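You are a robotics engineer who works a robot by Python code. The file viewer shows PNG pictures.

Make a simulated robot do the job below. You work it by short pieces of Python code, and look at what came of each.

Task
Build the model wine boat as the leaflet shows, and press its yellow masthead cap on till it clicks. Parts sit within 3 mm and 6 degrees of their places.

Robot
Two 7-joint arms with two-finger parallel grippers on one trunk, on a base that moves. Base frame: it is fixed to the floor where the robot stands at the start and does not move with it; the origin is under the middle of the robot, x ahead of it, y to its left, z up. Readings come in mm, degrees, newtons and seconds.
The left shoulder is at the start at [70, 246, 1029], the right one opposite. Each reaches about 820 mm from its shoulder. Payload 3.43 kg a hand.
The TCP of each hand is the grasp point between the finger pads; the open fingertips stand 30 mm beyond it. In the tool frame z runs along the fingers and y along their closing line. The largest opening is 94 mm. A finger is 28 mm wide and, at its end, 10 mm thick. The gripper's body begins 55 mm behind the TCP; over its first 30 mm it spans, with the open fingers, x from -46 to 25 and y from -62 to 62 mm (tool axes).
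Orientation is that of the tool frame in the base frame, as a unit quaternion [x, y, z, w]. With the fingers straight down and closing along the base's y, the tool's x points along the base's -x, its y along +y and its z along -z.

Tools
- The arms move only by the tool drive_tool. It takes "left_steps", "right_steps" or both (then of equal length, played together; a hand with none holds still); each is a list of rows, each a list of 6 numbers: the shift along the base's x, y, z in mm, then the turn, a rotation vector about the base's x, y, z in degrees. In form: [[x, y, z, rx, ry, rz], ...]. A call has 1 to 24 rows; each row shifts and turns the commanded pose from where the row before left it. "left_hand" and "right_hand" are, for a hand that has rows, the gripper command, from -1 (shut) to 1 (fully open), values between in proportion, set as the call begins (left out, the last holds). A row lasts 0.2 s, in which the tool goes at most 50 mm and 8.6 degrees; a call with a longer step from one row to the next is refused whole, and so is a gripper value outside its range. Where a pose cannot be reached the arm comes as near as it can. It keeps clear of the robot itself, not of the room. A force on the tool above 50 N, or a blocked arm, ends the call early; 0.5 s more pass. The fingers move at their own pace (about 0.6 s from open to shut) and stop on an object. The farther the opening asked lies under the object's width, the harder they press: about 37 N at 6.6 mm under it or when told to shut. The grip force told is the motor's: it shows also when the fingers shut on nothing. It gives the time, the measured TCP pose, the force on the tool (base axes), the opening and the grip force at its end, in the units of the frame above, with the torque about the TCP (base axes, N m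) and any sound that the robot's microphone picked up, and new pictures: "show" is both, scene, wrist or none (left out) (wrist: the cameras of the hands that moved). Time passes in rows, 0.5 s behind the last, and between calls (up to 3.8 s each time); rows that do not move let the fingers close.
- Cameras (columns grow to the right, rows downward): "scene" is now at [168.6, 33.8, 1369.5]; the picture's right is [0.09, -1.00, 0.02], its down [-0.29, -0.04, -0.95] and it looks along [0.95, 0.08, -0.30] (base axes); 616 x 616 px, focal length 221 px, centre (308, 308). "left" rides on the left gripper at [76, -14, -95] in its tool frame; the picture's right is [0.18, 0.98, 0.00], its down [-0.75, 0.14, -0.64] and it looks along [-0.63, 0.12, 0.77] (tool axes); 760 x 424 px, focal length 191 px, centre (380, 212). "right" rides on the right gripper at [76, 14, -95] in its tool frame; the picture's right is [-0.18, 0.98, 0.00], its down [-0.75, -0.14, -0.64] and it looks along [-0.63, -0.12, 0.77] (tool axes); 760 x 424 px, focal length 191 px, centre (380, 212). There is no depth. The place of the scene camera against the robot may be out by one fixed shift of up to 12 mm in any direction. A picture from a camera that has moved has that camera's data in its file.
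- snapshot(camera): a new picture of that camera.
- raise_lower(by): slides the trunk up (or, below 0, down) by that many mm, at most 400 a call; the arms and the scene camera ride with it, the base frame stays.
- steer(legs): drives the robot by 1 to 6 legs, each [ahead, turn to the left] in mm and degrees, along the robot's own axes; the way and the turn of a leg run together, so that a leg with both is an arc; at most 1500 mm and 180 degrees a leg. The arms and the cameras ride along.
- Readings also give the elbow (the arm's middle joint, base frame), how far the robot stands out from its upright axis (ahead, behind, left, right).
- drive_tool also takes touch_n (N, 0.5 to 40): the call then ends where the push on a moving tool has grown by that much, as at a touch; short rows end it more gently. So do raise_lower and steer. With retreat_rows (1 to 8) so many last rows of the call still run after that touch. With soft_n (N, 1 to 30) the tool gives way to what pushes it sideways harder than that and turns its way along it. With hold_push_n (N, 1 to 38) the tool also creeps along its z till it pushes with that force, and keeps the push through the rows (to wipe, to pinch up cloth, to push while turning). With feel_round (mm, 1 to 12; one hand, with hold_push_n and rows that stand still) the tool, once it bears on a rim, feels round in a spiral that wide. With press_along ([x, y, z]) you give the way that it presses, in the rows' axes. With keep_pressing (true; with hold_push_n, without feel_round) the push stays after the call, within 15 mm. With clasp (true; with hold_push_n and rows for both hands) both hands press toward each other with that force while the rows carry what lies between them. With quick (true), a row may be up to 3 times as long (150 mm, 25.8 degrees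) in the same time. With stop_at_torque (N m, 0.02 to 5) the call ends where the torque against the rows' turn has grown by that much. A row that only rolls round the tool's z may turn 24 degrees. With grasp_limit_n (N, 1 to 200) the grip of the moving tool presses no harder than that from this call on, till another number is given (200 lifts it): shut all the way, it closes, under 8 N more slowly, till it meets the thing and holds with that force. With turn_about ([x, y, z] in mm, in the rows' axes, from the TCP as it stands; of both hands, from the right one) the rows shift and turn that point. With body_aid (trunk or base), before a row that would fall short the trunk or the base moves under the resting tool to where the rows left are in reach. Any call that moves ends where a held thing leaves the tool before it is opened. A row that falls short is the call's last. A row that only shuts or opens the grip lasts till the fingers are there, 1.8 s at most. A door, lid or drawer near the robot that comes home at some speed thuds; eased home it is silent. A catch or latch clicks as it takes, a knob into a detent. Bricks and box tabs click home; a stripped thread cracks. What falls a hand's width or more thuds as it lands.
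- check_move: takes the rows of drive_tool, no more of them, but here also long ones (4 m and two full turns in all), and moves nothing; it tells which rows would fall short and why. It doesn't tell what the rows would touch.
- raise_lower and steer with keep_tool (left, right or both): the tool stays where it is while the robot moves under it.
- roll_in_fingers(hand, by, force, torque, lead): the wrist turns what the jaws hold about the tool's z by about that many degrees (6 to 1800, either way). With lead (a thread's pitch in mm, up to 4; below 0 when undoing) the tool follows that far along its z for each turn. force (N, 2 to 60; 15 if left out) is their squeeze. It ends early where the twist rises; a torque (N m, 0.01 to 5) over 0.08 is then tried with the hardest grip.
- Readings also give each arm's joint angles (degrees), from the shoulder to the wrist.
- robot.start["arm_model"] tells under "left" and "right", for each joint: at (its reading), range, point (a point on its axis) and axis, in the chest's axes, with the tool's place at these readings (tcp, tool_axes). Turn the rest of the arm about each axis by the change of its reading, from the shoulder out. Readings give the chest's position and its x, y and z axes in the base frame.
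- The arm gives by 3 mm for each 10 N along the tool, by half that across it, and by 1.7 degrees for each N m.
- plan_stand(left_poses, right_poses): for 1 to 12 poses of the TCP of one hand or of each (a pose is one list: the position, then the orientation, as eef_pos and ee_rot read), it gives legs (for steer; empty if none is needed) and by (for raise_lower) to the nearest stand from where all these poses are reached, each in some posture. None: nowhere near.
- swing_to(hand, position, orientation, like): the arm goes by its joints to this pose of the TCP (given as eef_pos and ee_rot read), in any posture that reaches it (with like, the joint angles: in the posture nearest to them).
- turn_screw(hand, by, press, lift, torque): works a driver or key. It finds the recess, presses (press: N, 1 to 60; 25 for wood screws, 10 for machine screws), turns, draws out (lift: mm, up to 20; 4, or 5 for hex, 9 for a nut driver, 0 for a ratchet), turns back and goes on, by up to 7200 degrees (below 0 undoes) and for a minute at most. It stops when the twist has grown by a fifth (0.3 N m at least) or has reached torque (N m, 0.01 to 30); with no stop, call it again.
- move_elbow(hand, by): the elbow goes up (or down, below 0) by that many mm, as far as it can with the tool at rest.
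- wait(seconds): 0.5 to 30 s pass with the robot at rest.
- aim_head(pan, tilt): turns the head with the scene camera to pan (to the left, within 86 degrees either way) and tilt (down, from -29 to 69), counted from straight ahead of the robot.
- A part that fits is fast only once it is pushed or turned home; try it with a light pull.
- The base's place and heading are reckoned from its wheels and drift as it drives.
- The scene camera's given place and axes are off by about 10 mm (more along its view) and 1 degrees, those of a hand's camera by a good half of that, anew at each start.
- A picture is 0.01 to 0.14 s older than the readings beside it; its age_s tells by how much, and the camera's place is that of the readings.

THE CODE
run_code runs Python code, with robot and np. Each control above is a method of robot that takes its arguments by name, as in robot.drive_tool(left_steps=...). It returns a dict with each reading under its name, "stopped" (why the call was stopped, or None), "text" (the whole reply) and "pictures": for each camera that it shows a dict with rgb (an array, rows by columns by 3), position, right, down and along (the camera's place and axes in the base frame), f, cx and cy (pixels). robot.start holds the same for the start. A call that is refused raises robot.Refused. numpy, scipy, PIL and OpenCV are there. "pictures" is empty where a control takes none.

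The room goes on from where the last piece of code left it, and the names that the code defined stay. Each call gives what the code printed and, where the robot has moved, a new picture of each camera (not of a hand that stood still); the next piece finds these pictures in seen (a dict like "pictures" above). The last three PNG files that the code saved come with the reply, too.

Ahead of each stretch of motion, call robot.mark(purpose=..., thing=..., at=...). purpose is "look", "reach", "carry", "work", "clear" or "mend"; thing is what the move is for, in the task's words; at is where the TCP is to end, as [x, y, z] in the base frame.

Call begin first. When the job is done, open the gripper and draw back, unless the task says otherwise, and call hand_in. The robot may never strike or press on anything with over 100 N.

Request:
begin()

```text
The code runs in /workdir/runs/start0.
time_s: 0.0
left_eef_pos: [529.2, 249.9, 1232.2]
left_ee_rot: [-0.001, 1.0, -0.002, -0.001]
left_wrist_force: [0.0, 0.4, 0.1]
left_wrist_torque: [0.0, 0.0, 0.03]
left_gripper_width: 94.0
left_finger_force: 0.0
left_joint angles: [151.0, 5.0, 18.0, 40.0, 104.6, 148.4, 127.3]
left_elbow: [236.4, 263.2, 1266.8]
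right_eef_pos: [498.1, -288.0, 1268.3]
right_ee_rot: [0.0, 1.0, 0.0, -0.001]
right_wrist_force: [0.1, -1.0, 0.3]
right_wrist_torque: [0.01, -0.01, -0.01]
right_gripper_width: 94.0
right_finger_force: 0.2
right_joint angles: [157.0, 8.5, 4.3, 41.6, 104.3, 155.1, 110.3]
right_elbow: [209.4, -287.1, 1277.9]
trunk travel left (down, up): [-609.0, 231.0]
robot x, y, heading: [-3.2, 1.4, 0.2]
stands out: [590.0, 272.0, 346.0, 349.0]
chest position: [0.6, 15.6, 1031.1]
chest axes: [[1.0, 0.0, 0.0001], [0.0, 0.9999, -0.0169], [-0.0001, 0.0169, 0.9999]]
head pan, tilt: [5.1, 17.2]
at 0 s; pictures: scene, right, left
```

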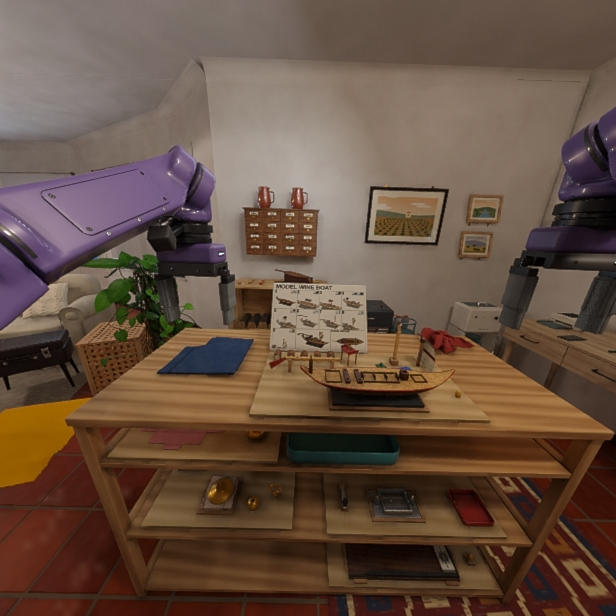

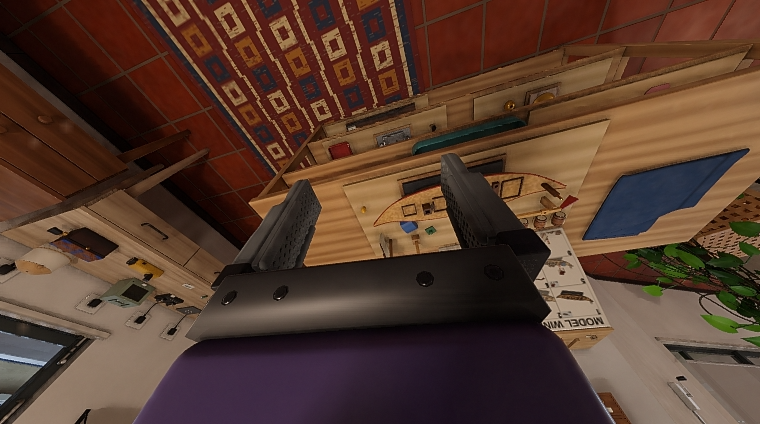

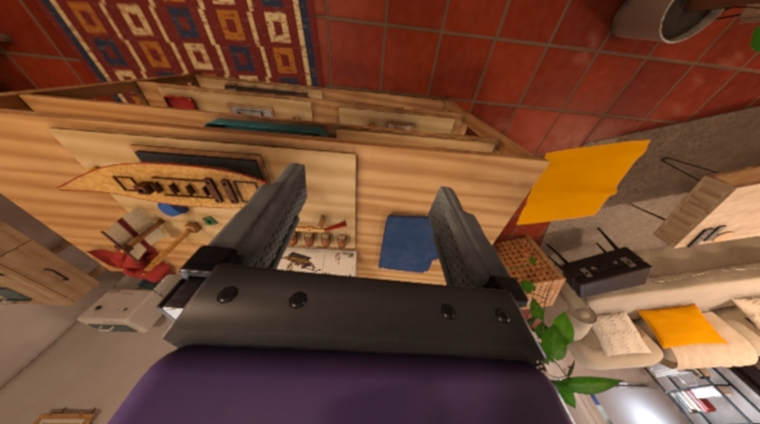

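```python
from PIL import Image
import cv2, os
print(os.getcwd())
s=robot.start
print(s.keys())
for k,p in s['pictures'].items():
    print(k,{a:(b if a!='rgb' else b.shape) for a,b in p.items()})
def crop(p,box,sc,name):
    im=Image.fromarray(p['rgb'] if isinstance(p,dict) else p).crop(box)
    im=im.resize((int(im.width*sc),int(im.height*sc)),Image.LANCZOS); im.save(name)
crop(s['pictures']['scene'],(240,270,500,430),5,'a.png')
crop(s['pictures']['scene'],(260,278,380,365),9,'b.png')
print(s['arm_model'])
```

```text
/workdir/runs/start0
dict_keys(['stopped', 'text', 'time_s', 'left_eef_pos', 'left_ee_rot', 'left_wrist_force', 'left_wrist_torque', 'left_gripper_width', 'left_finger_force', 'left_joint angles', 'left_elbow', 'right_eef_pos', 'right_ee_rot', 'right_wrist_force', 'right_wrist_torque', 'right_gripper_width', 'right_finger_force', 'right_joint angles', 'right_elbow', 'trunk travel left (down, up)', 'robot x, y, heading', 'stands out', 'chest position', 'chest axes', 'head pan, tilt', 'pictures', 'arm_model'])
scene {'position': array([ 168.6,   33.8, 1369.5]), 'right': array([ 0.089 , -0.9959,  0.0169]), 'down': array([-0.2944, -0.0425, -0.9547]), 'along': array([ 0.9515,  0.08  , -0.297 ]), 'f': 221.0, 'cx': 308.0, 'cy': 308.0, 'age_s': 0.098, 'rgb': (616, 616, 3)}
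right {'position': array([ 421.2, -273.2, 1364. ]), 'right': array([ 0.1848,  0.9828, -0.0017]), 'down': array([ 0.7531, -0.1405,  0.6428]), 'along': array([ 0.6315, -0.1201, -0.766 ]), 'f': 191.0, 'cx': 380.0, 'cy': 212.0, 'age_s': 0.101, 'rgb': (424, 760, 3)}
left {'position': array([ 452.7,  236.1, 1327.4]), 'right': array([-0.184 ,  0.9829, -0.0033]), 'down': array([0.7522, 0.143 , 0.6432]), 'along': array([ 0.6328,  0.1159, -0.7657]), 'f': 191.0, 'cx': 380.0, 'cy': 212.0, 'age_s': 0.092, 'rgb': (424, 760, 3)}
{'left': {'at': [151.04, 4.96, 17.99, 39.99, 104.65, 148.42, 127.28], 'range': [[-66.0, 170.0], [-23.0, 147.0], [-147.0, 147.0], [2.0, 144.0], [-164.0, 164.0], [-164.0, 164.0], [-172.0, 172.0]], 'point': [[70.1, 159.6, 1.0], [70.1, 228.8, 2.1], [112.0, 235.1, 77.9], [234.9, 240.7, 241.8], [322.6, 234.1, 309.6], [530.2, 202.8, 397.0], [530.2, 204.5, 342.1]], 'axis': [[0.0, -0.9999, -0.0169], [-0.8749, -0.0082, 0.4843], [-0.4825, -0.0717, -0.873], [0.2303, 0.9512, -0.2054], [-0.9128, 0.138, -0.3845], [-0.6888, 0.5085, 0.5167], [-0.0001, -0.0322, 0.9995]], 'slides': [False, False, False, False, False, False, False], 'tcp': [530.2, 208.9, 207.1], 'tool_axes': [[-1.0, 0.0006, -0.0001], [0.0006, 0.9995, 0.0322], [0.0001, 0.0322, -0.9995]]}, 'right': {'at': [157.03, 8.49, 4.27, 41.57, 104.32, 155.13, 110.32], 'range': [[-66.0, 170.0], [-23.0, 147.0], [-147.0, 147.0], [2.0, 144.0], [-164.0, 164.0], [-164.0, 164.0], [-172.0, 172.0]], 'point': [[70.1, -194.4, -5.0], [70.1, -263.6, -6.2], [103.6, -277.8, 72.6], [209.3, -308.5, 245.5], [292.8, -320.8, 317.6], [497.7, -336.5, 415.1], [497.7, -334.7, 360.1]], 'axis': [[0.0, -0.9999, -0.0169], [0.9207, 0.0066, -0.3903], [0.386, -0.163, 0.908], [-0.0111, 0.9834, 0.1813], [0.9009, -0.0688, 0.4286], [0.8123, 0.3173, -0.4894], [0.0006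, 0.0333, -0.9994]], 'slides': [False, False, False, False, False, False, False], 'tcp': [497.8, -330.2, 225.2], 'tool_axes': [[-1.0, -0.0001, -0.0006], [-0.0001, 0.9994, 0.0333], [0.0006, 0.0333, -0.9994]]}}
at 0 s; pictures: a.png, b.png
```

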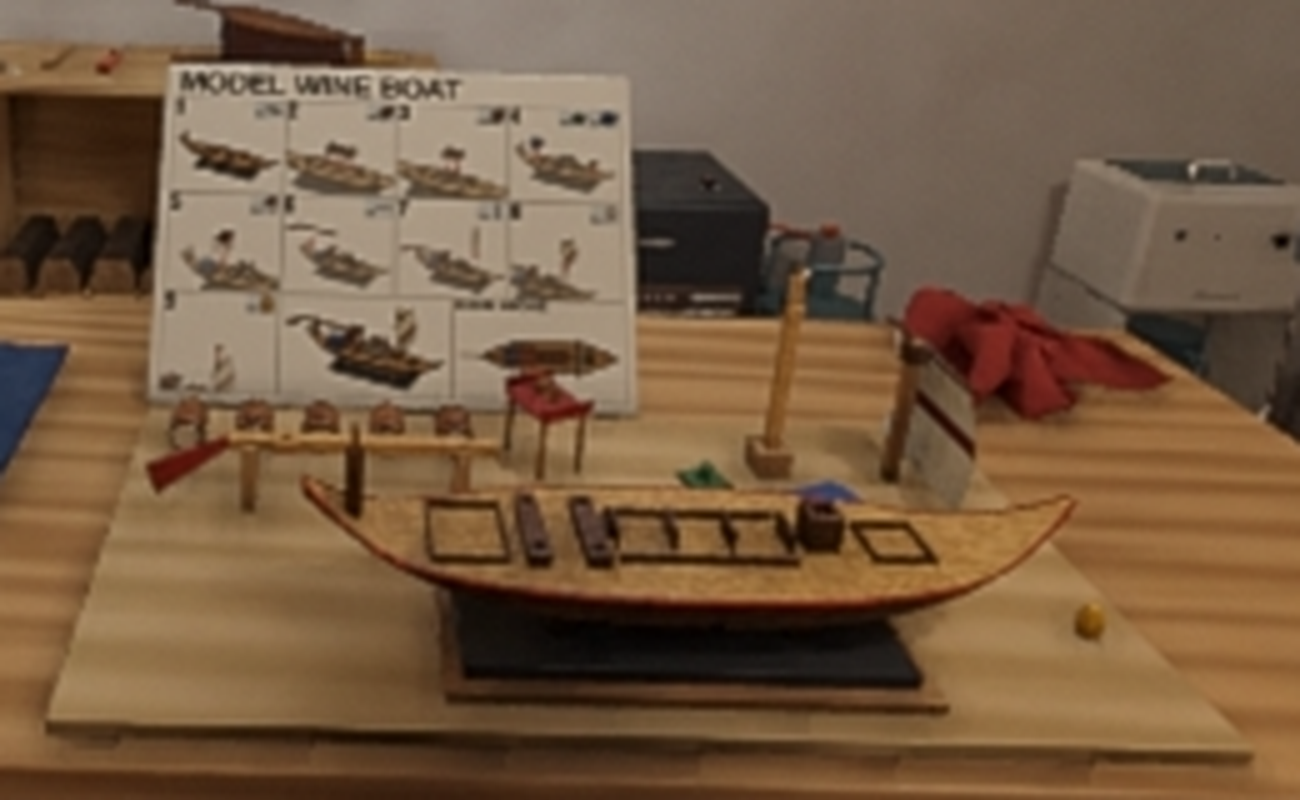

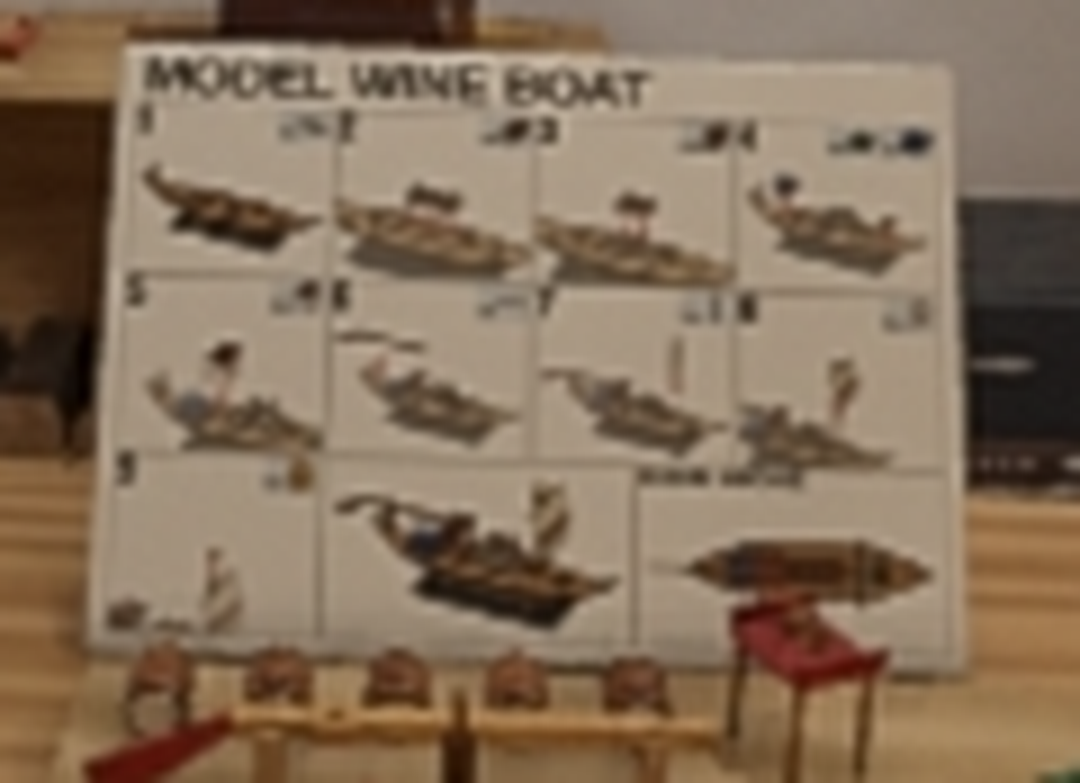

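```python
P=s['pictures']
def cropr(p,box,sc,name,rot=180):
    im=Image.fromarray(p['rgb']).crop(box)
    im=im.resize((int(im.width*sc),int(im.height*sc)),Image.LANCZOS).rotate(rot,expand=True); im.save(name)
crop(P['right'],(330,100,630,340),4,'a.png')
crop(P['left'],(40,110,380,300),4,'b.png')
```

```text
at 0 s; pictures: a.png, b.png
```

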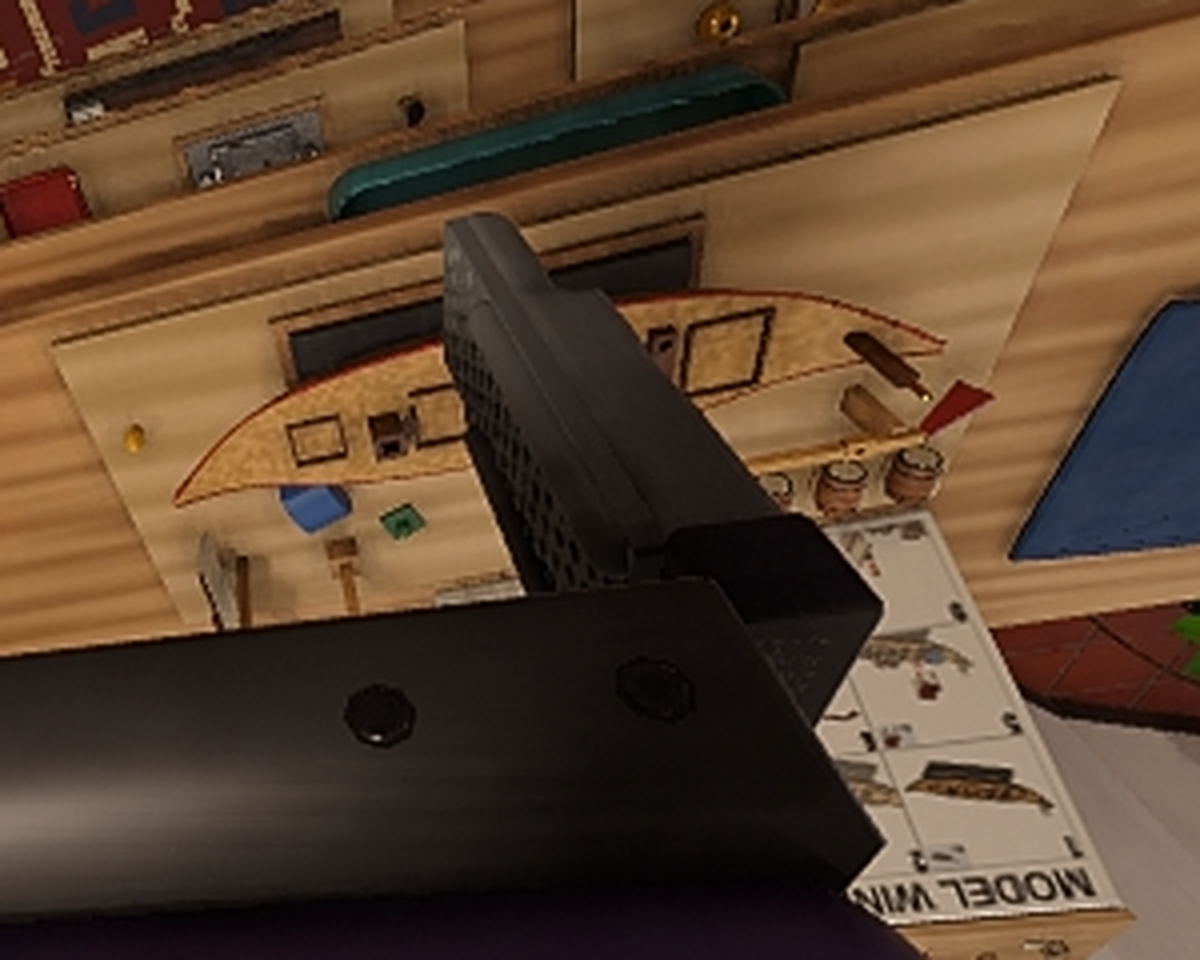

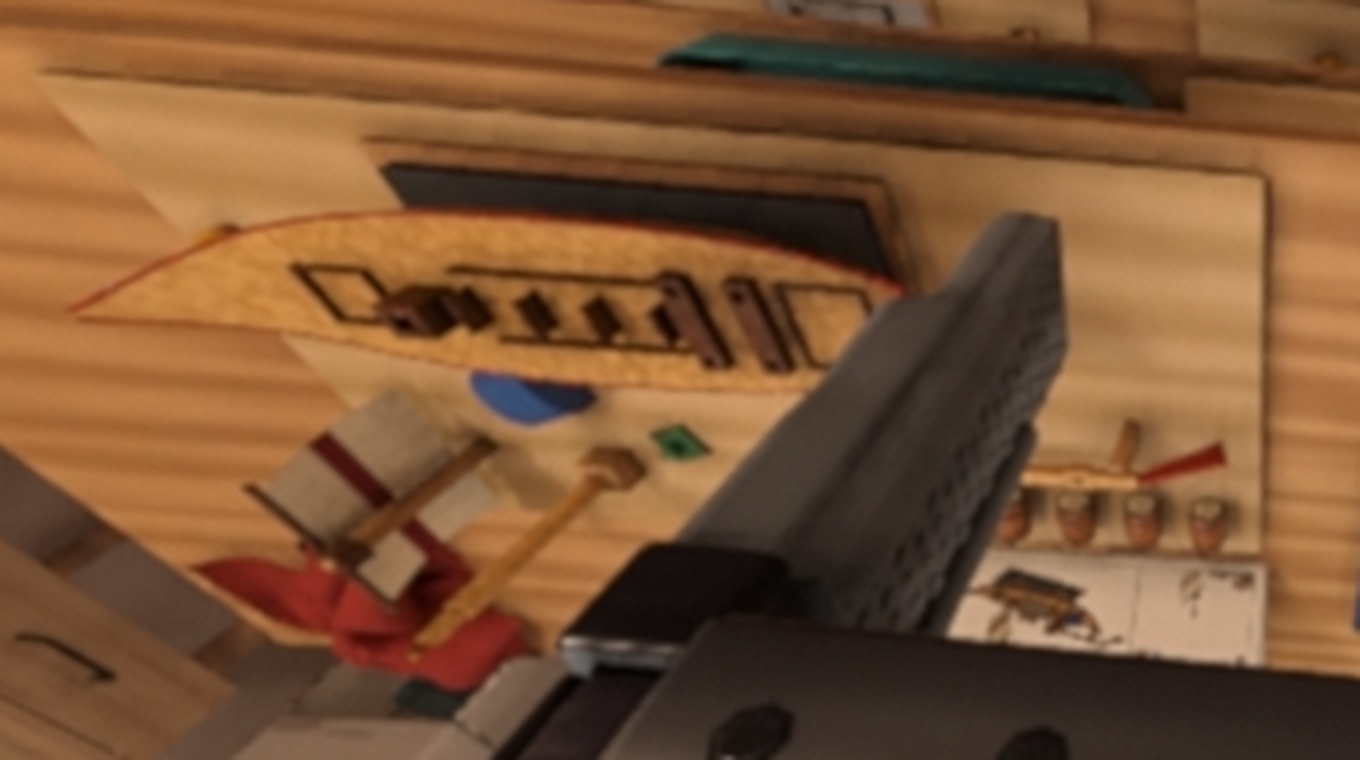

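```python
def ray(p,u,v):
    d=np.array(p['along'])+np.array(p['right'])*(u-p['cx'])/p['f']+np.array(p['down'])*(v-p['cy'])/p['f']
    return np.array(p['position'],float),d/np.linalg.norm(d)
def tri(*obs):
    A=np.zeros((3,3));b=np.zeros(3);R=[]
    for p,u,v in obs:
        o,d=ray(p,u,v);M=np.eye(3)-np.outer(d,d);A+=M;b+=M@o;R.append((o,M))
    x=np.linalg.solve(A,b)
    return x.round(1),[round(float(np.linalg.norm(M@(x-o))),1) for o,M in R]
def onz(p,u,v,z):
    o,d=ray(p,u,v);return (o+d*(z-o[2])/d[2]).round(1)
def proj(p,x):
    d=np.array(x,float)-p['position'];z=d@p['along']
    return np.array([p['cx']+p['f']*(d@p['right'])/z,p['cy']+p['f']*(d@p['down'])/z])
S,R_,L=P['scene'],P['right'],P['left']
print('FR',tri((S,490,421.2),(R_,343.2,185.8),(L,50,128)))
print('FL',tri((S,249.6,414.4),(R_,610,119.5),(L,357,154.2)))
print('bow',tri((S,455,369.4),(R_,374.2,225.7),(L,57,188.2)))
print('stern',tri((S,301,366),(R_,566.2,186.2)))
print('leaf BL',tri((S,270,350.5),(R_,330+925/4,100+512/4),(L,40+1265/4,110+567/4)))
print('leaf TL',tri((S,273.6,283.2),(R_,330+1125/4,100+912/4)))
print('green',tri((S,240+705/5,270+474/5),(R_,330+403/4,100+520/4),(L,40+680/4,110+442/4)))
print('cap',tri((S,240+1089/5,270+620/5),(R_,330+134/4,100+437/4)))
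print('masttop',tri((S,240+800/5,270+268/5),(L,40+412/4,110+657/4)))
```

```text
FR (array([ 697.9, -430.4,  900.9]), [2.1, 8.4, 7.2])
FL (array([637.2, 219.2, 906.6]), [10.8, 10.5, 4.0])
bow (array([ 767.7, -351.7, 1009.6]), [4.0, 8.7, 4.8])
stern (array([ 727. ,   94.7, 1008.3]), [9.3, 9.3])
leaf BL (array([992.6, 254.6, 906.7]), [11.6, 10.6, 3.0])
leaf TL (array([1151.6,  275.2, 1164.3]), [10.3, 10.3])
green (array([ 915.2, -185.8,  915.7]), [10.2, 12.4, 2.3])
cap (array([ 774. , -386. ,  920.3]), [6.6, 6.6])
masttop (array([ 949.4, -238.5, 1080.4]), [0.8, 0.8])
at 0 s; pictures: none, as the robot has not moved
```

```python
for uv in [(66,419),(615,433),(340,426)]: print(onz(S,*uv,900))
for uv in [(135,597),(505,603)]: print('leg',onz(S,*uv,0))
print('edge R',onz(R_,249,202,900),onz(R_,345,180,900),onz(R_,600,104,900))
print('edge L',onz(L,548,158,900),onz(L,357,143,900),onz(L,10,108,900))
for i,u in enumerate([187,253,320,387,453]): print('barrel',onz(S,240+u/5,270+415/5,925))
print('canopy',onz(S,240+543/5,270+478/5,905),onz(S,240+577/5,270+472/5,905),onz(S,240+507/5,270+455/5,905))
print('mast',onz(S,240+770/5,270+470/5,905),'sail',onz(S,240+890/5,270+482/5,905))
q=[0,1,0,0]
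r=robot.plan_stand(left_poses=[[930,220,930]+q,[750,50,1000]+q,[750,-150,1000]+q,[900,0,960]+q],right_poses=[[930,-240,1050]+q,[780,-390,920]+q,[750,-200,1200]+q,[900,-330,1000]+q])
print(r)
```

```text
[585.6 712.5 900. ]
[ 693.  -732.3  900. ]
[639.8 -16.9 900. ]
leg [605.1 740.2   0. ]
leg [ 729.9 -726.9    0. ]
edge R [ 691.6 -730.4  900. ] [ 671.7 -420.2  900. ] [592.8 174.4 900. ]
edge L [568.8 658.8 900. ] [616.9 212.9 900. ] [ 676.  -482.7  900. ]
barrel [960.2 222.2 925. ]
barrel [966.6 168.9 925. ]
barrel [973.1 114.6 925. ]
barrel [979.7  60.1 925. ]
barrel [986.2   6.1 925. ]
canopy [931.3 -63.8 905. ] [943.1 -91.1 905. ] [962.3 -37.8 905. ]
mast [ 964.  -243.9  905. ] sail [ 957.  -332.8  905. ]
{'stopped': None, 'text': 'legs: [[0.0, -31.0], [437.3, 0.0], [0.0, 31.0]]\nby: 100.0', 'legs': [[0.0, -31.0], [437.3, 0.0], [0.0, 31.0]], 'by': 100.0, 'pictures': {}}
at 0 s; pictures: scene
```

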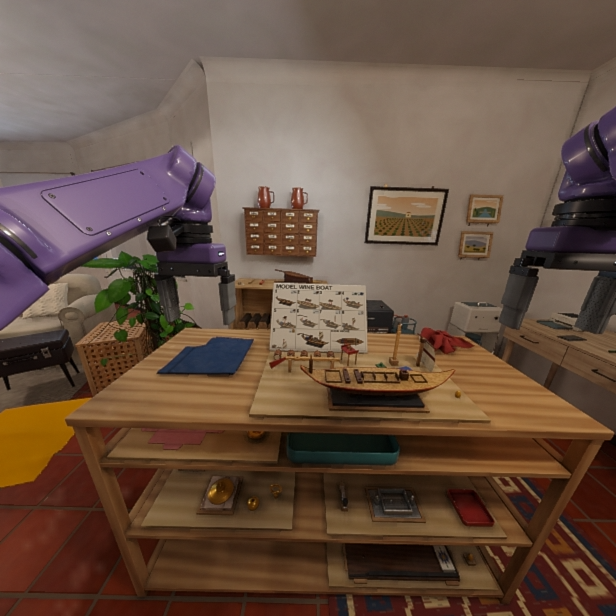

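```python
robot.mark(purpose="look",thing="model wine boat and the table's edge",at=[529,250,1232])
r=robot.aim_head(pan=0,tilt=50)
print(r['text'])
S1=r['pictures']['scene']
print({a:b for a,b in S1.items() if a!='rgb'})
crop(S1,(180,130,440,290),5,'a.png')
```

```text
time_s: 1.4
left_eef_pos: [529.3, 250.0, 1232.0]
left_ee_rot: [-0.001, 1.0, -0.002, -0.001]
left_wrist_force: [-0.4, 0.1, 0.2]
left_wrist_torque: [-0.01, -0.01, 0.0]
left_gripper_width: 94.0
left_finger_force: 0.0
left_joint angles: [151.1, 5.0, 18.1, 40.1, 104.7, 148.3, 127.4]
left_elbow: [235.2, 262.6, 1269.0]
right_eef_pos: [497.7, -287.6, 1268.7]
right_ee_rot: [0.0, 1.0, 0.0, -0.001]
right_wrist_force: [-1.2, -0.4, 0.2]
right_wrist_torque: [-0.01, 0.0, 0.01]
right_gripper_width: 94.0
right_finger_force: 0.0
right_joint angles: [157.1, 8.4, 4.2, 41.6, 104.3, 155.2, 110.3]
right_elbow: [209.4, -287.1, 1277.9]
trunk travel left (down, up): [-609.0, 231.0]
robot x, y, heading: [-3.2, 1.4, 0.2]
stands out: [590.0, 272.0, 347.0, 349.0]
chest position: [0.6, 15.6, 1031.1]
chest axes: [[1.0, 0.0, 0.0001], [0.0, 0.9999, -0.0169], [-0.0001, 0.0169, 0.9999]]
head pan, tilt: [-0.1, 50.0]
{'position': array([ 144.3,   22. , 1306.9]), 'right': array([-0.0013, -0.9999,  0.0169]), 'down': array([-0.7656, -0.0099, -0.6432]), 'along': array([ 0.6433, -0.0138, -0.7655]), 'f': 221.0, 'cx': 308.0, 'cy': 308.0, 'age_s': 0.107}
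at 1 s; pictures: scene, a.png
```

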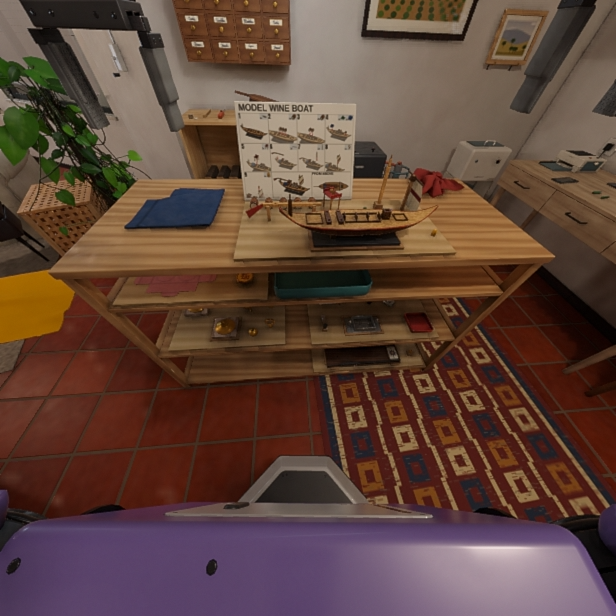

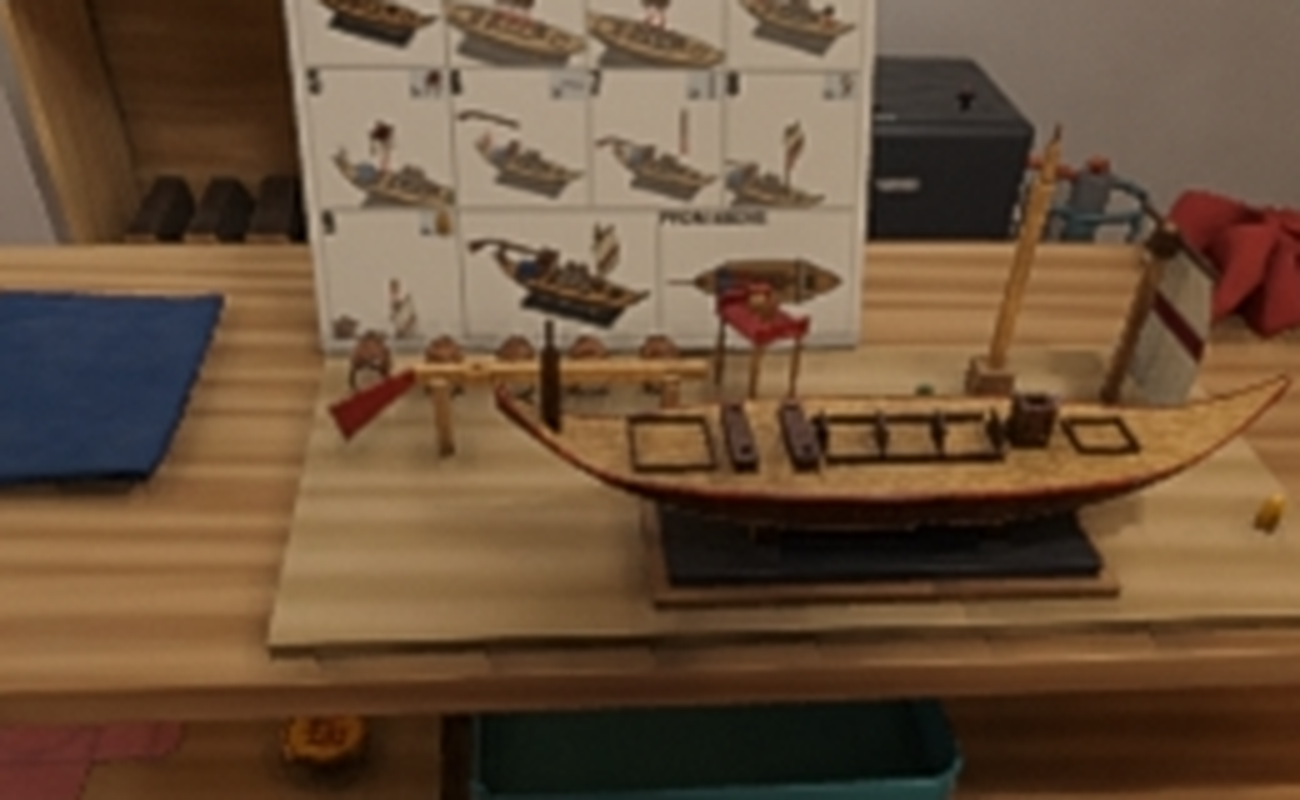

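```python
from scipy.spatial.transform import Rotation as Ro
from scipy.optimize import least_squares
AM=s['arm_model']
def fk(h,q):
    m=AM[h];T=np.eye(4);pts=[]
    for i in range(7):
        a=np.array(m['axis'][i]);a=a/np.linalg.norm(a);p=np.array(m['point'][i])
        pts.append(T[:3,:3]@p+T[:3,3])
        Rm=Ro.from_rotvec(a*np.radians(q[i]-m['at'][i])).as_matrix()
        X=np.eye(4);X[:3,:3]=Rm;X[:3,3]=p-Rm@p;T=T@X
    return T[:3,:3]@np.array(m['tcp'])+T[:3,3],T[:3,:3]@np.array(m['tool_axes']).T,np.array(pts)
def ik(h,pos,Rt,cp,CA,q0=None,n=6):
    pc=CA@(np.array(pos,float)-cp);Rc=CA@Rt
    rg=np.array(AM[h]['range']);best=None;rs=np.random.RandomState(0)
    for k in range(n):
        qi=np.array(q0 if (q0 is not None and k==0) else rs.uniform(rg[:,0]*.6+rg[:,1]*.4,rg[:,0]*.3+rg[:,1]*.7))
        qi=np.clip(qi,rg[:,0]+3.1,rg[:,1]-3.1)
        def f(q):
            p,Rr,_=fk(h,q);return np.r_[p-pc,200*Ro.from_matrix(Rr@Rc.T).as_rotvec(),0.003*(q-qi)]
        o=least_squares(f,qi,bounds=(rg[:,0]+3,rg[:,1]-3))
        e=np.linalg.norm(o.fun[:6])
        if best is None or e<best[0]-0.2:best=(e,o.x)
        if e<0.5:break
    return round(best[0],1),best[1].round(0)
def Rdown(yaw=0,pitch=0):
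    # pitch>0: fingers lean to point forward
    return Ro.from_euler('z',yaw,degrees=True).as_matrix()@Ro.from_euler('y',-pitch,degrees=True).as_matrix()@np.diag([-1.,1,-1])
CA0=np.array(s['chest axes']);cp0=np.array(s['chest position'])
p,Rr,pts=fk('left',s['left_joint angles']);print(CA0.T@p+cp0)
for bx,by,hd,dz in [(350,-90,5,100),(350,-90,5,50)]:
    Rz=Ro.from_euler('z',hd,degrees=True).as_matrix()
    cp=np.array([bx,by,0])+Rz@np.array([3,14,1031+dz]);CA=CA0@Rz.T
    print(bx,by,dz)
    for h,pos,yaw in [('left',[960,222,935],5),('left',[960,222,935],95),('left',[960,222,935],-85),('left',[986,6,935],5),('left',[986,6,935],95),('left',[986,6,935],-85),('left',[750,-150,1010],5),('left',[750,-150,1010],-85),('left',[750,-150,1010],95),('right',[986,6,935],5),('right',[964,-244,1060],5),('right',[750,-200,1300],5),('right',[780,-390,930],5)]:
        print(h,pos,yaw,ik(h,pos,Rdown(yaw),cp,CA,AM[h]['at']))
```

```text
[ 530.97100713  228.39437674 1234.35183592]
350 -90 100
left [960, 222, 935] 5 (np.float64(0.0), array([122.,  12.,  16.,  64., 137.,  73., 169.]))
left [960, 222, 935] 95 (np.float64(0.0), array([101.,  34.,  69.,  64.,  76.,  97., -93.]))
left [960, 222, 935] -85 (np.float64(0.0), array([116.,  25.,  38.,  64., 108.,  82.,  87.]))
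left [986, 6, 935] 5 (np.float64(0.0), array([114., -20.,   3.,  42.,  29., -83.,  42.]))
left [986, 6, 935] 95 (np.float64(0.0), array([ 95.,   2.,  76.,  42.,  72., 102., -83.]))
left [986, 6, 935] -85 (np.float64(0.0), array([107.,  -5.,  43.,  42., 113.,  89.,  96.]))
left [750, -150, 1010] 5 (np.float64(0.0), array([ 110.,    5.,   83.,   94.,   79.,  101., -124.]))
left [750, -150, 1010] -85 (np.float64(0.0), array([130.,  -1.,  66.,  94., 108.,  81., 145.]))
left [750, -150, 1010] 95 (np.float64(0.0), array([108.,   5.,  85.,  94.,  76., 103., -35.]))
right [986, 6, 935] 5 (np.float64(8.5), array([  90.,  -20.,   89.,   13.,  -56., -106.,   67.]))
right [964, -244, 1060] 5 (np.float64(0.0), array([140.,   6.,  15.,  72., 140.,  84., 169.]))
right [750, -200, 1300] 5 (np.float64(0.0), array([ 167.,   27.,   51.,   88.,   19., -130.,   91.]))
right [780, -390, 930] 5 (np.float64(0.0), array([160.,  14., -11., 126., 153.,  39., 169.]))
350 -90 50
left [960, 222, 935] 5 (np.float64(0.0), array([126.,  16.,  23.,  63., 127.,  82., 169.]))
left [960, 222, 935] 95 (np.float64(0.0), array([107.,  33.,  68.,  63.,  76., 103., -96.]))
left [960, 222, 935] -85 (np.float64(0.0), array([121.,  24.,  38.,  63., 108.,  88.,  83.]))
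left [986, 6, 935] 5 (np.float64(0.0), array([118., -20.,   4.,  41.,  32., -90.,  44.]))
left [986, 6, 935] 95 (np.float64(0.0), array([100.,   2.,  76.,  41.,  73., 108., -87.]))
left [986, 6, 935] -85 (np.float64(0.0), array([112.,  -5.,  42.,  41., 114.,  95.,  93.]))
left [750, -150, 1010] 5 (np.float64(0.0), array([153., -11.,  51.,  91.,   5., -76.,  79.]))
left [750, -150, 1010] -85 (np.float64(0.0), array([136.,  -0.,  67.,  91., 113.,  87., 139.]))
left [750, -150, 1010] 95 (np.float64(0.0), array([113.,   5.,  87.,  91.,  79., 108., -39.]))
right [986, 6, 935] 5 (np.float64(9.7), array([  95.,  -20.,   89.,   13.,  -50., -112.,   70.]))
right [964, -244, 1060] 5 (np.float64(0.0), array([141.,  10.,  22.,  67., 129.,  95., 168.]))
right [750, -200, 1300] 5 (np.float64(0.0), array([167.,  22.,  52.,  76.,  98., 144., 164.]))
right [780, -390, 930] 5 (np.float64(0.0), array([ 158.,  -20.,  -25.,  125., -158.,   56.,  120.]))
at 1 s; pictures: none, as the robot has not moved
```

```python
from PIL import ImageDraw
def overlay(p,pts,box,sc,name,lines=(),col='cyan'):
    im=Image.fromarray(p['rgb']).crop(box);im=im.resize((int(im.width*sc),int(im.height*sc)),Image.LANCZOS)
    d=ImageDraw.Draw(im)
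    f=lambda x:(proj(p,x)-np.array(box[:2]))*sc
    for x in pts:
        u,v=f(x);d.ellipse([u-3,v-3,u+3,v+3],outline=col)
    for l in lines:
        d.line([tuple(f(x)) for x in l],fill=col)
    im.save(name)
pts=[]
for c in [s['left_eef_pos'],s['right_eef_pos']]:
    for sy in (-47,47):
        for sx in (-10,10): pts.append(np.array(c)+[sx,sy,-30])
overlay(S,pts,(100,200,616,360),2.5,'a.png')
overlay(S1,pts,(0,0,616,160),2.2,'b.png')
```

```text
at 1 s; pictures: a.png, b.png
```

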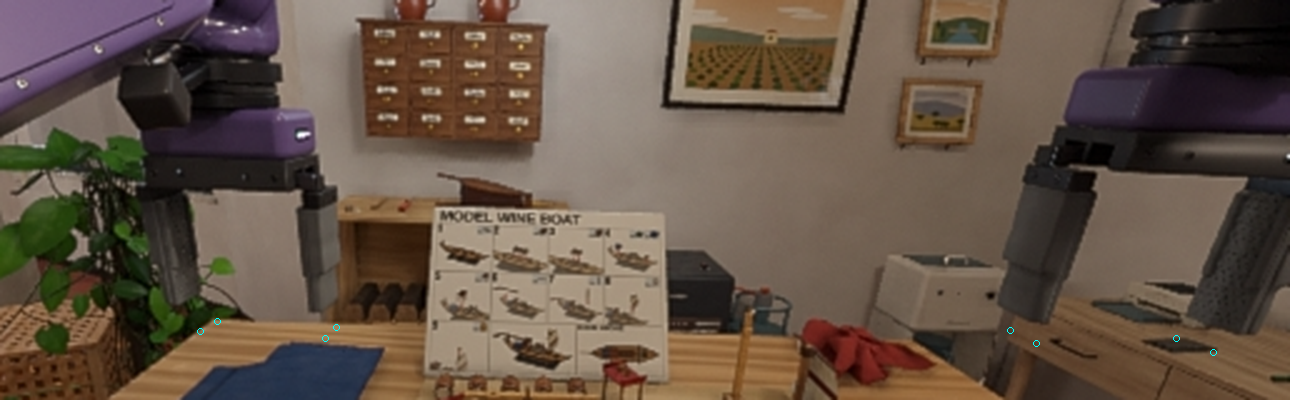

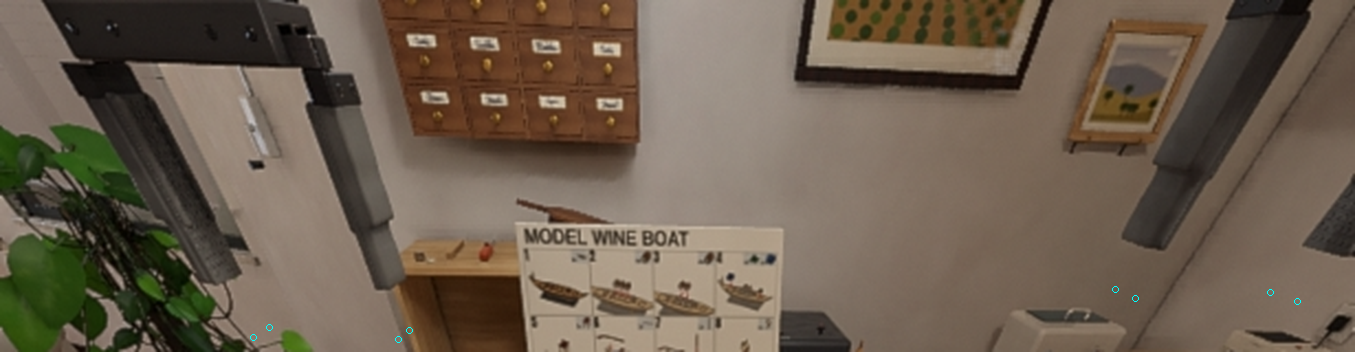

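```python
robot.mark(purpose="reach",thing="the boat's parts on the table",at=[865,150,1332])
r=robot.raise_lower(by=100)
print(r['stopped'])
r=robot.steer(legs=[[179,-33.3],[179,33.1]])
print(r['text'])
S2=r['pictures']['scene']
print({a:b for a,b in S2.items() if a!='rgb'})
```

```text
None
time_s: 7.5
left_eef_pos: [863.9, 158.7, 1331.6]
left_ee_rot: [-0.005, 1.0, -0.001, 0.0]
left_wrist_force: [0.4, 0.9, 0.2]
left_wrist_torque: [-0.04, 0.0, 0.02]
left_gripper_width: 94.0
left_finger_force: 0.1
left_joint angles: [151.1, 4.7, 17.8, 39.8, 104.9, 148.6, 127.2]
left_elbow: [570.3, 165.4, 1366.8]
right_eef_pos: [837.5, -379.7, 1369.0]
right_ee_rot: [-0.005, 1.0, 0.0, 0.0]
right_wrist_force: [0.5, -0.5, 1.0]
right_wrist_torque: [0.01, 0.0, -0.01]
right_gripper_width: 94.0
right_finger_force: 0.1
right_joint angles: [156.9, 8.8, 4.6, 41.3, 103.4, 155.6, 109.8]
right_elbow: [550.6, -386.9, 1379.8]
trunk travel left (down, up): [-708.0, 132.0]
robot x, y, heading: [335.5, -99.5, 0.8]
stands out: [589.0, 272.0, 346.0, 350.0]
chest position: [337.4, -78.8, 1130.3]
chest axes: [[0.9999, 0.0107, 0.0004], [-0.0107, 0.9998, -0.0168], [-0.0006, 0.0168, 0.9999]]
head pan, tilt: [-0.1, 50.0]
{'position': array([ 480.8,  -72.8, 1406.1]), 'right': array([ 0.0094, -0.9998,  0.0168]), 'down': array([-0.7654, -0.018 , -0.6433]), 'along': array([ 0.6435, -0.0068, -0.7654]), 'f': 221.0, 'cx': 308.0, 'cy': 308.0, 'age_s': 0.092}
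at 8 s; pictures: scene, right, left
```

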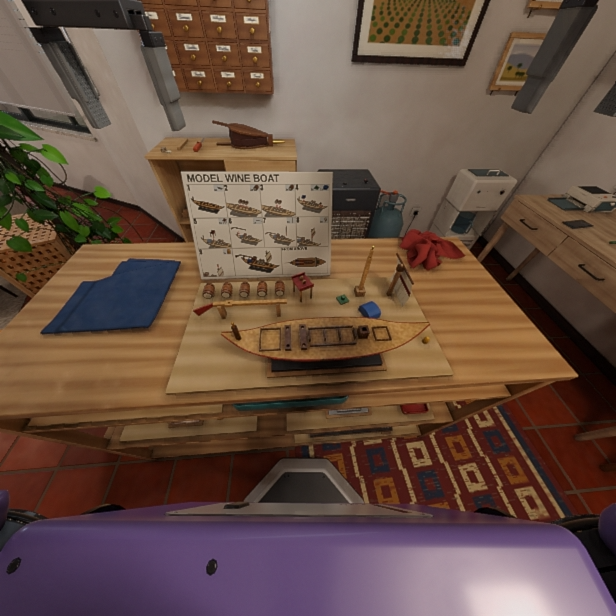

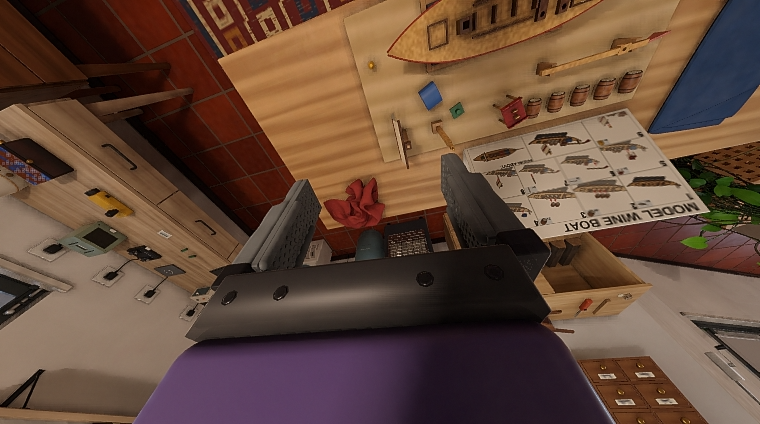

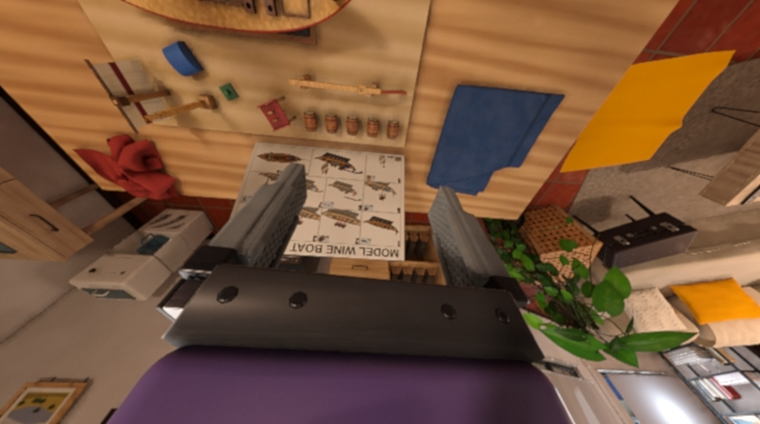

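```python
def avg(cam,n=6):
    ps=[robot.snapshot(camera=cam) for i in range(n)]
    ps=[p['pictures'][cam] for p in ps]
    p=dict(ps[-1]);p['rgb']=np.mean([q['rgb'].astype(float) for q in ps],0).round().astype(np.uint8)
    return p
S2=avg('scene');R2=avg('right');L2=avg('left')
st2=r
def rect(p,o,ex,ey,w,h,sc,name=None,gain=1.0):
    # picture of the plane o+ex*a+ey*b (mm), a right, b down
    a,b=np.meshgrid(np.arange(int(w*sc))/sc,np.arange(int(h*sc))/sc)
    X=np.array(o,float)+a[...,None]*np.array(ex)+b[...,None]*np.array(ey)-p['position']
    z=X@p['along'];u=p['cx']+p['f']*(X@p['right'])/z-0.5;v=p['cy']+p['f']*(X@p['down'])/z-0.5
    im=cv2.remap(p['rgb'],u.astype('f'),v.astype('f'),cv2.INTER_LANCZOS4)
    im=np.clip(im*gain,0,255).astype(np.uint8)
    if name:Image.fromarray(im).save(name)
    return im
crop(S2,(175,165,340,285),8,'a.png')
cropr(R2,(455,100,715,245),5.5,'b.png')
crop(S2,(185,235,445,385),5.5,'c.png')
```

```text
at 8 s; pictures: a.png, b.png, c.png
```

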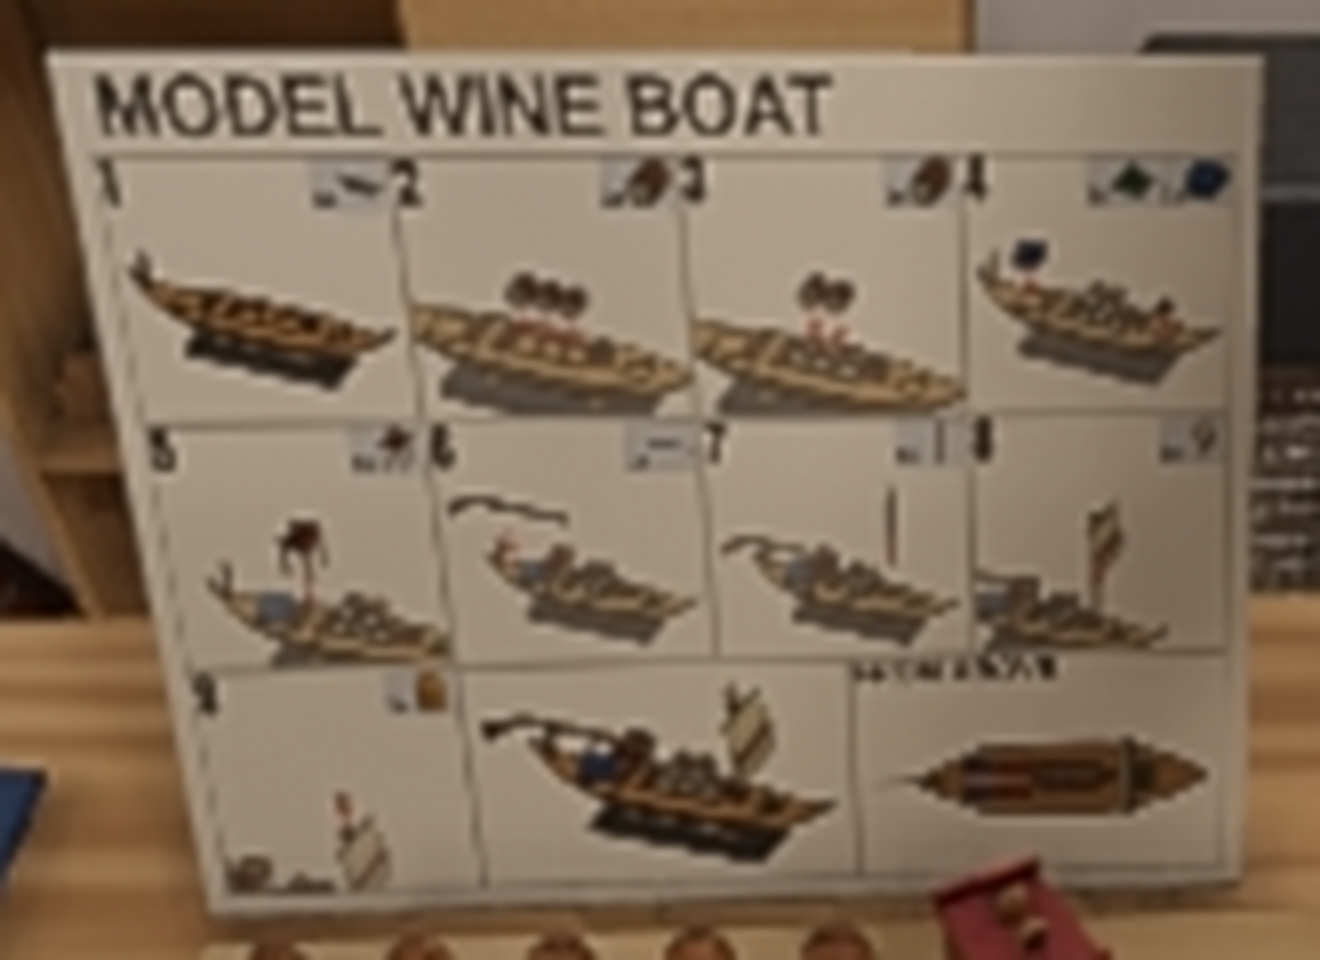

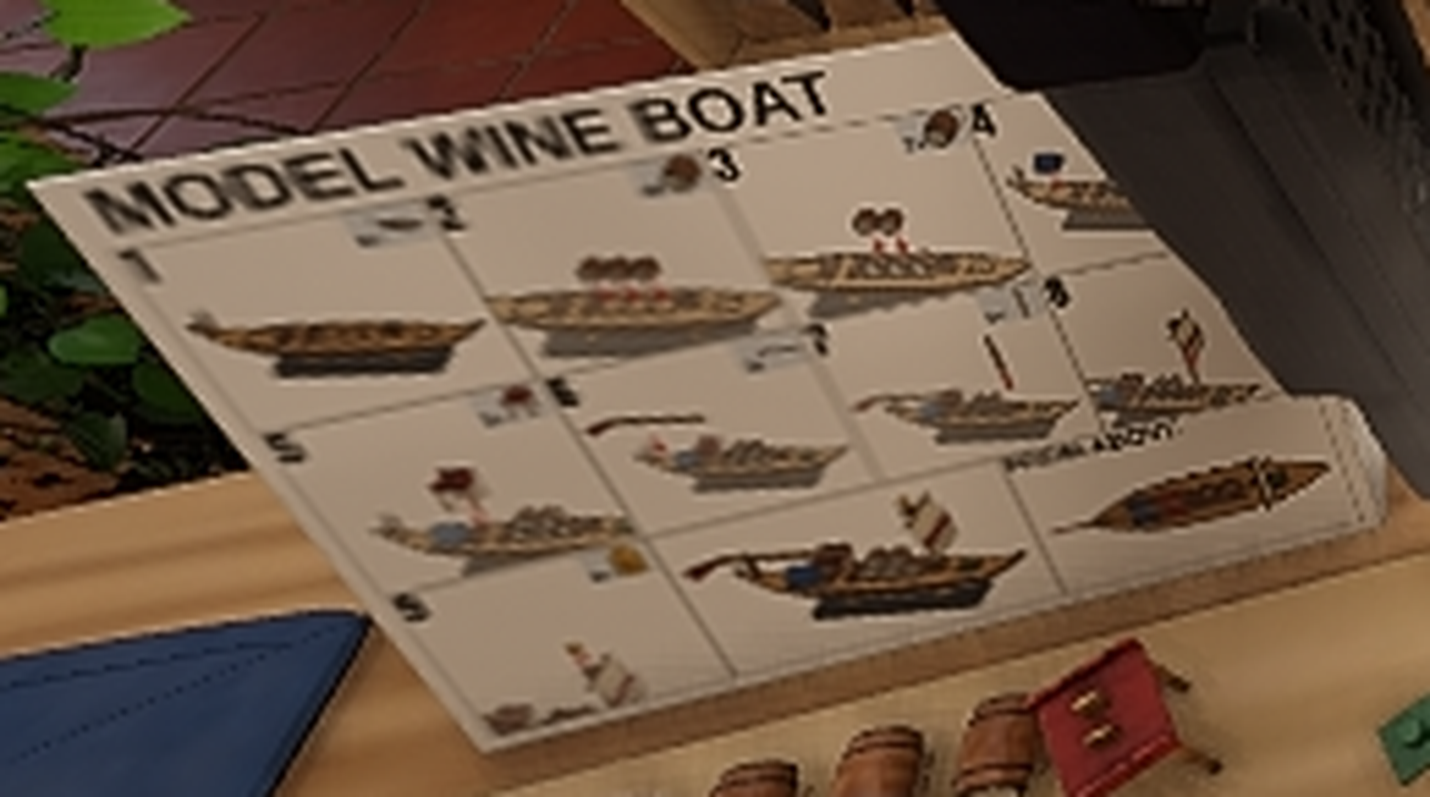

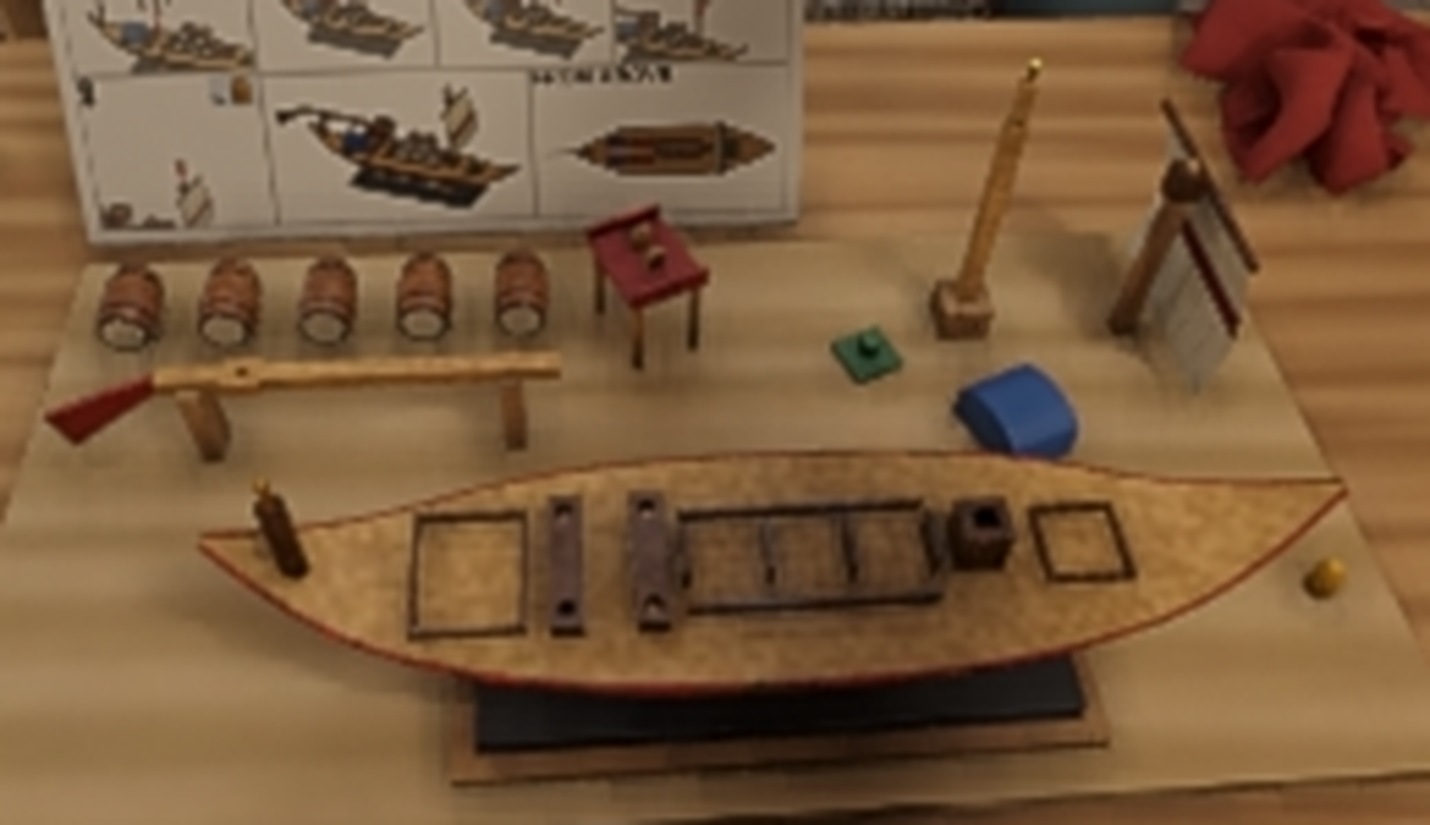

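```python
def gridcrop(p,box,sc,name=None,step=10,gain=1.0,gamma=1.0,pts=(),lines=(),col=(0,255,255)):
    a=p['rgb'] if isinstance(p,dict) else p
    a=(255*np.clip(a/255.*gain,0,1)**gamma).astype(np.uint8)
    im=Image.fromarray(a).crop(box);im=im.resize((int(im.width*sc),int(im.height*sc)),Image.LANCZOS)
    d=ImageDraw.Draw(im)
    if step:
        for u in range(-(-box[0]//step)*step,box[2],step):
            x=(u-box[0])*sc;d.line([x,0,x,7],fill='white');d.text((x+2,7),str(u),fill='white')
        for v in range(-(-box[1]//step)*step,box[3],step):
            y=(v-box[1])*sc;d.line([0,y,7,y],fill='white');d.text((8,y-5),str(v),fill='white')
    f=lambda x:(proj(p,x)-np.array(box[:2]))*sc
    for x in pts:
        u,v=f(x);d.ellipse([u-2,v-2,u+2,v+2],outline=col)
    for l in lines:
        d.line([tuple(f(x)) for x in l],fill=col)
    if name:im.save(name)
    return im
def side(ims,name,vert=False):
    if vert:
        o=Image.new('RGB',(max(i.width for i in ims),sum(i.height for i in ims)));y=0
        for i in ims:o.paste(i,(0,y));y+=i.height
    else:
        o=Image.new('RGB',(sum(i.width for i in ims),max(i.height for i in ims)));x=0
        for i in ims:o.paste(i,(x,0));x+=i.width
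    o.save(name);return o
gridcrop(R2,(170,140,570,360),3.6,'a.png',20,gamma=0.6)
gridcrop(L2,(150,140,550,360),3.6,'b.png',20,gamma=0.6)
side([gridcrop(S2,(10,0,200,140),4.5,None,20,gamma=0.6),gridcrop(S2,(500,0,616,140),4.5,None,20,gamma=0.6)],'c.png')
```

```text
at 8 s; pictures: a.png, b.png, c.png
```

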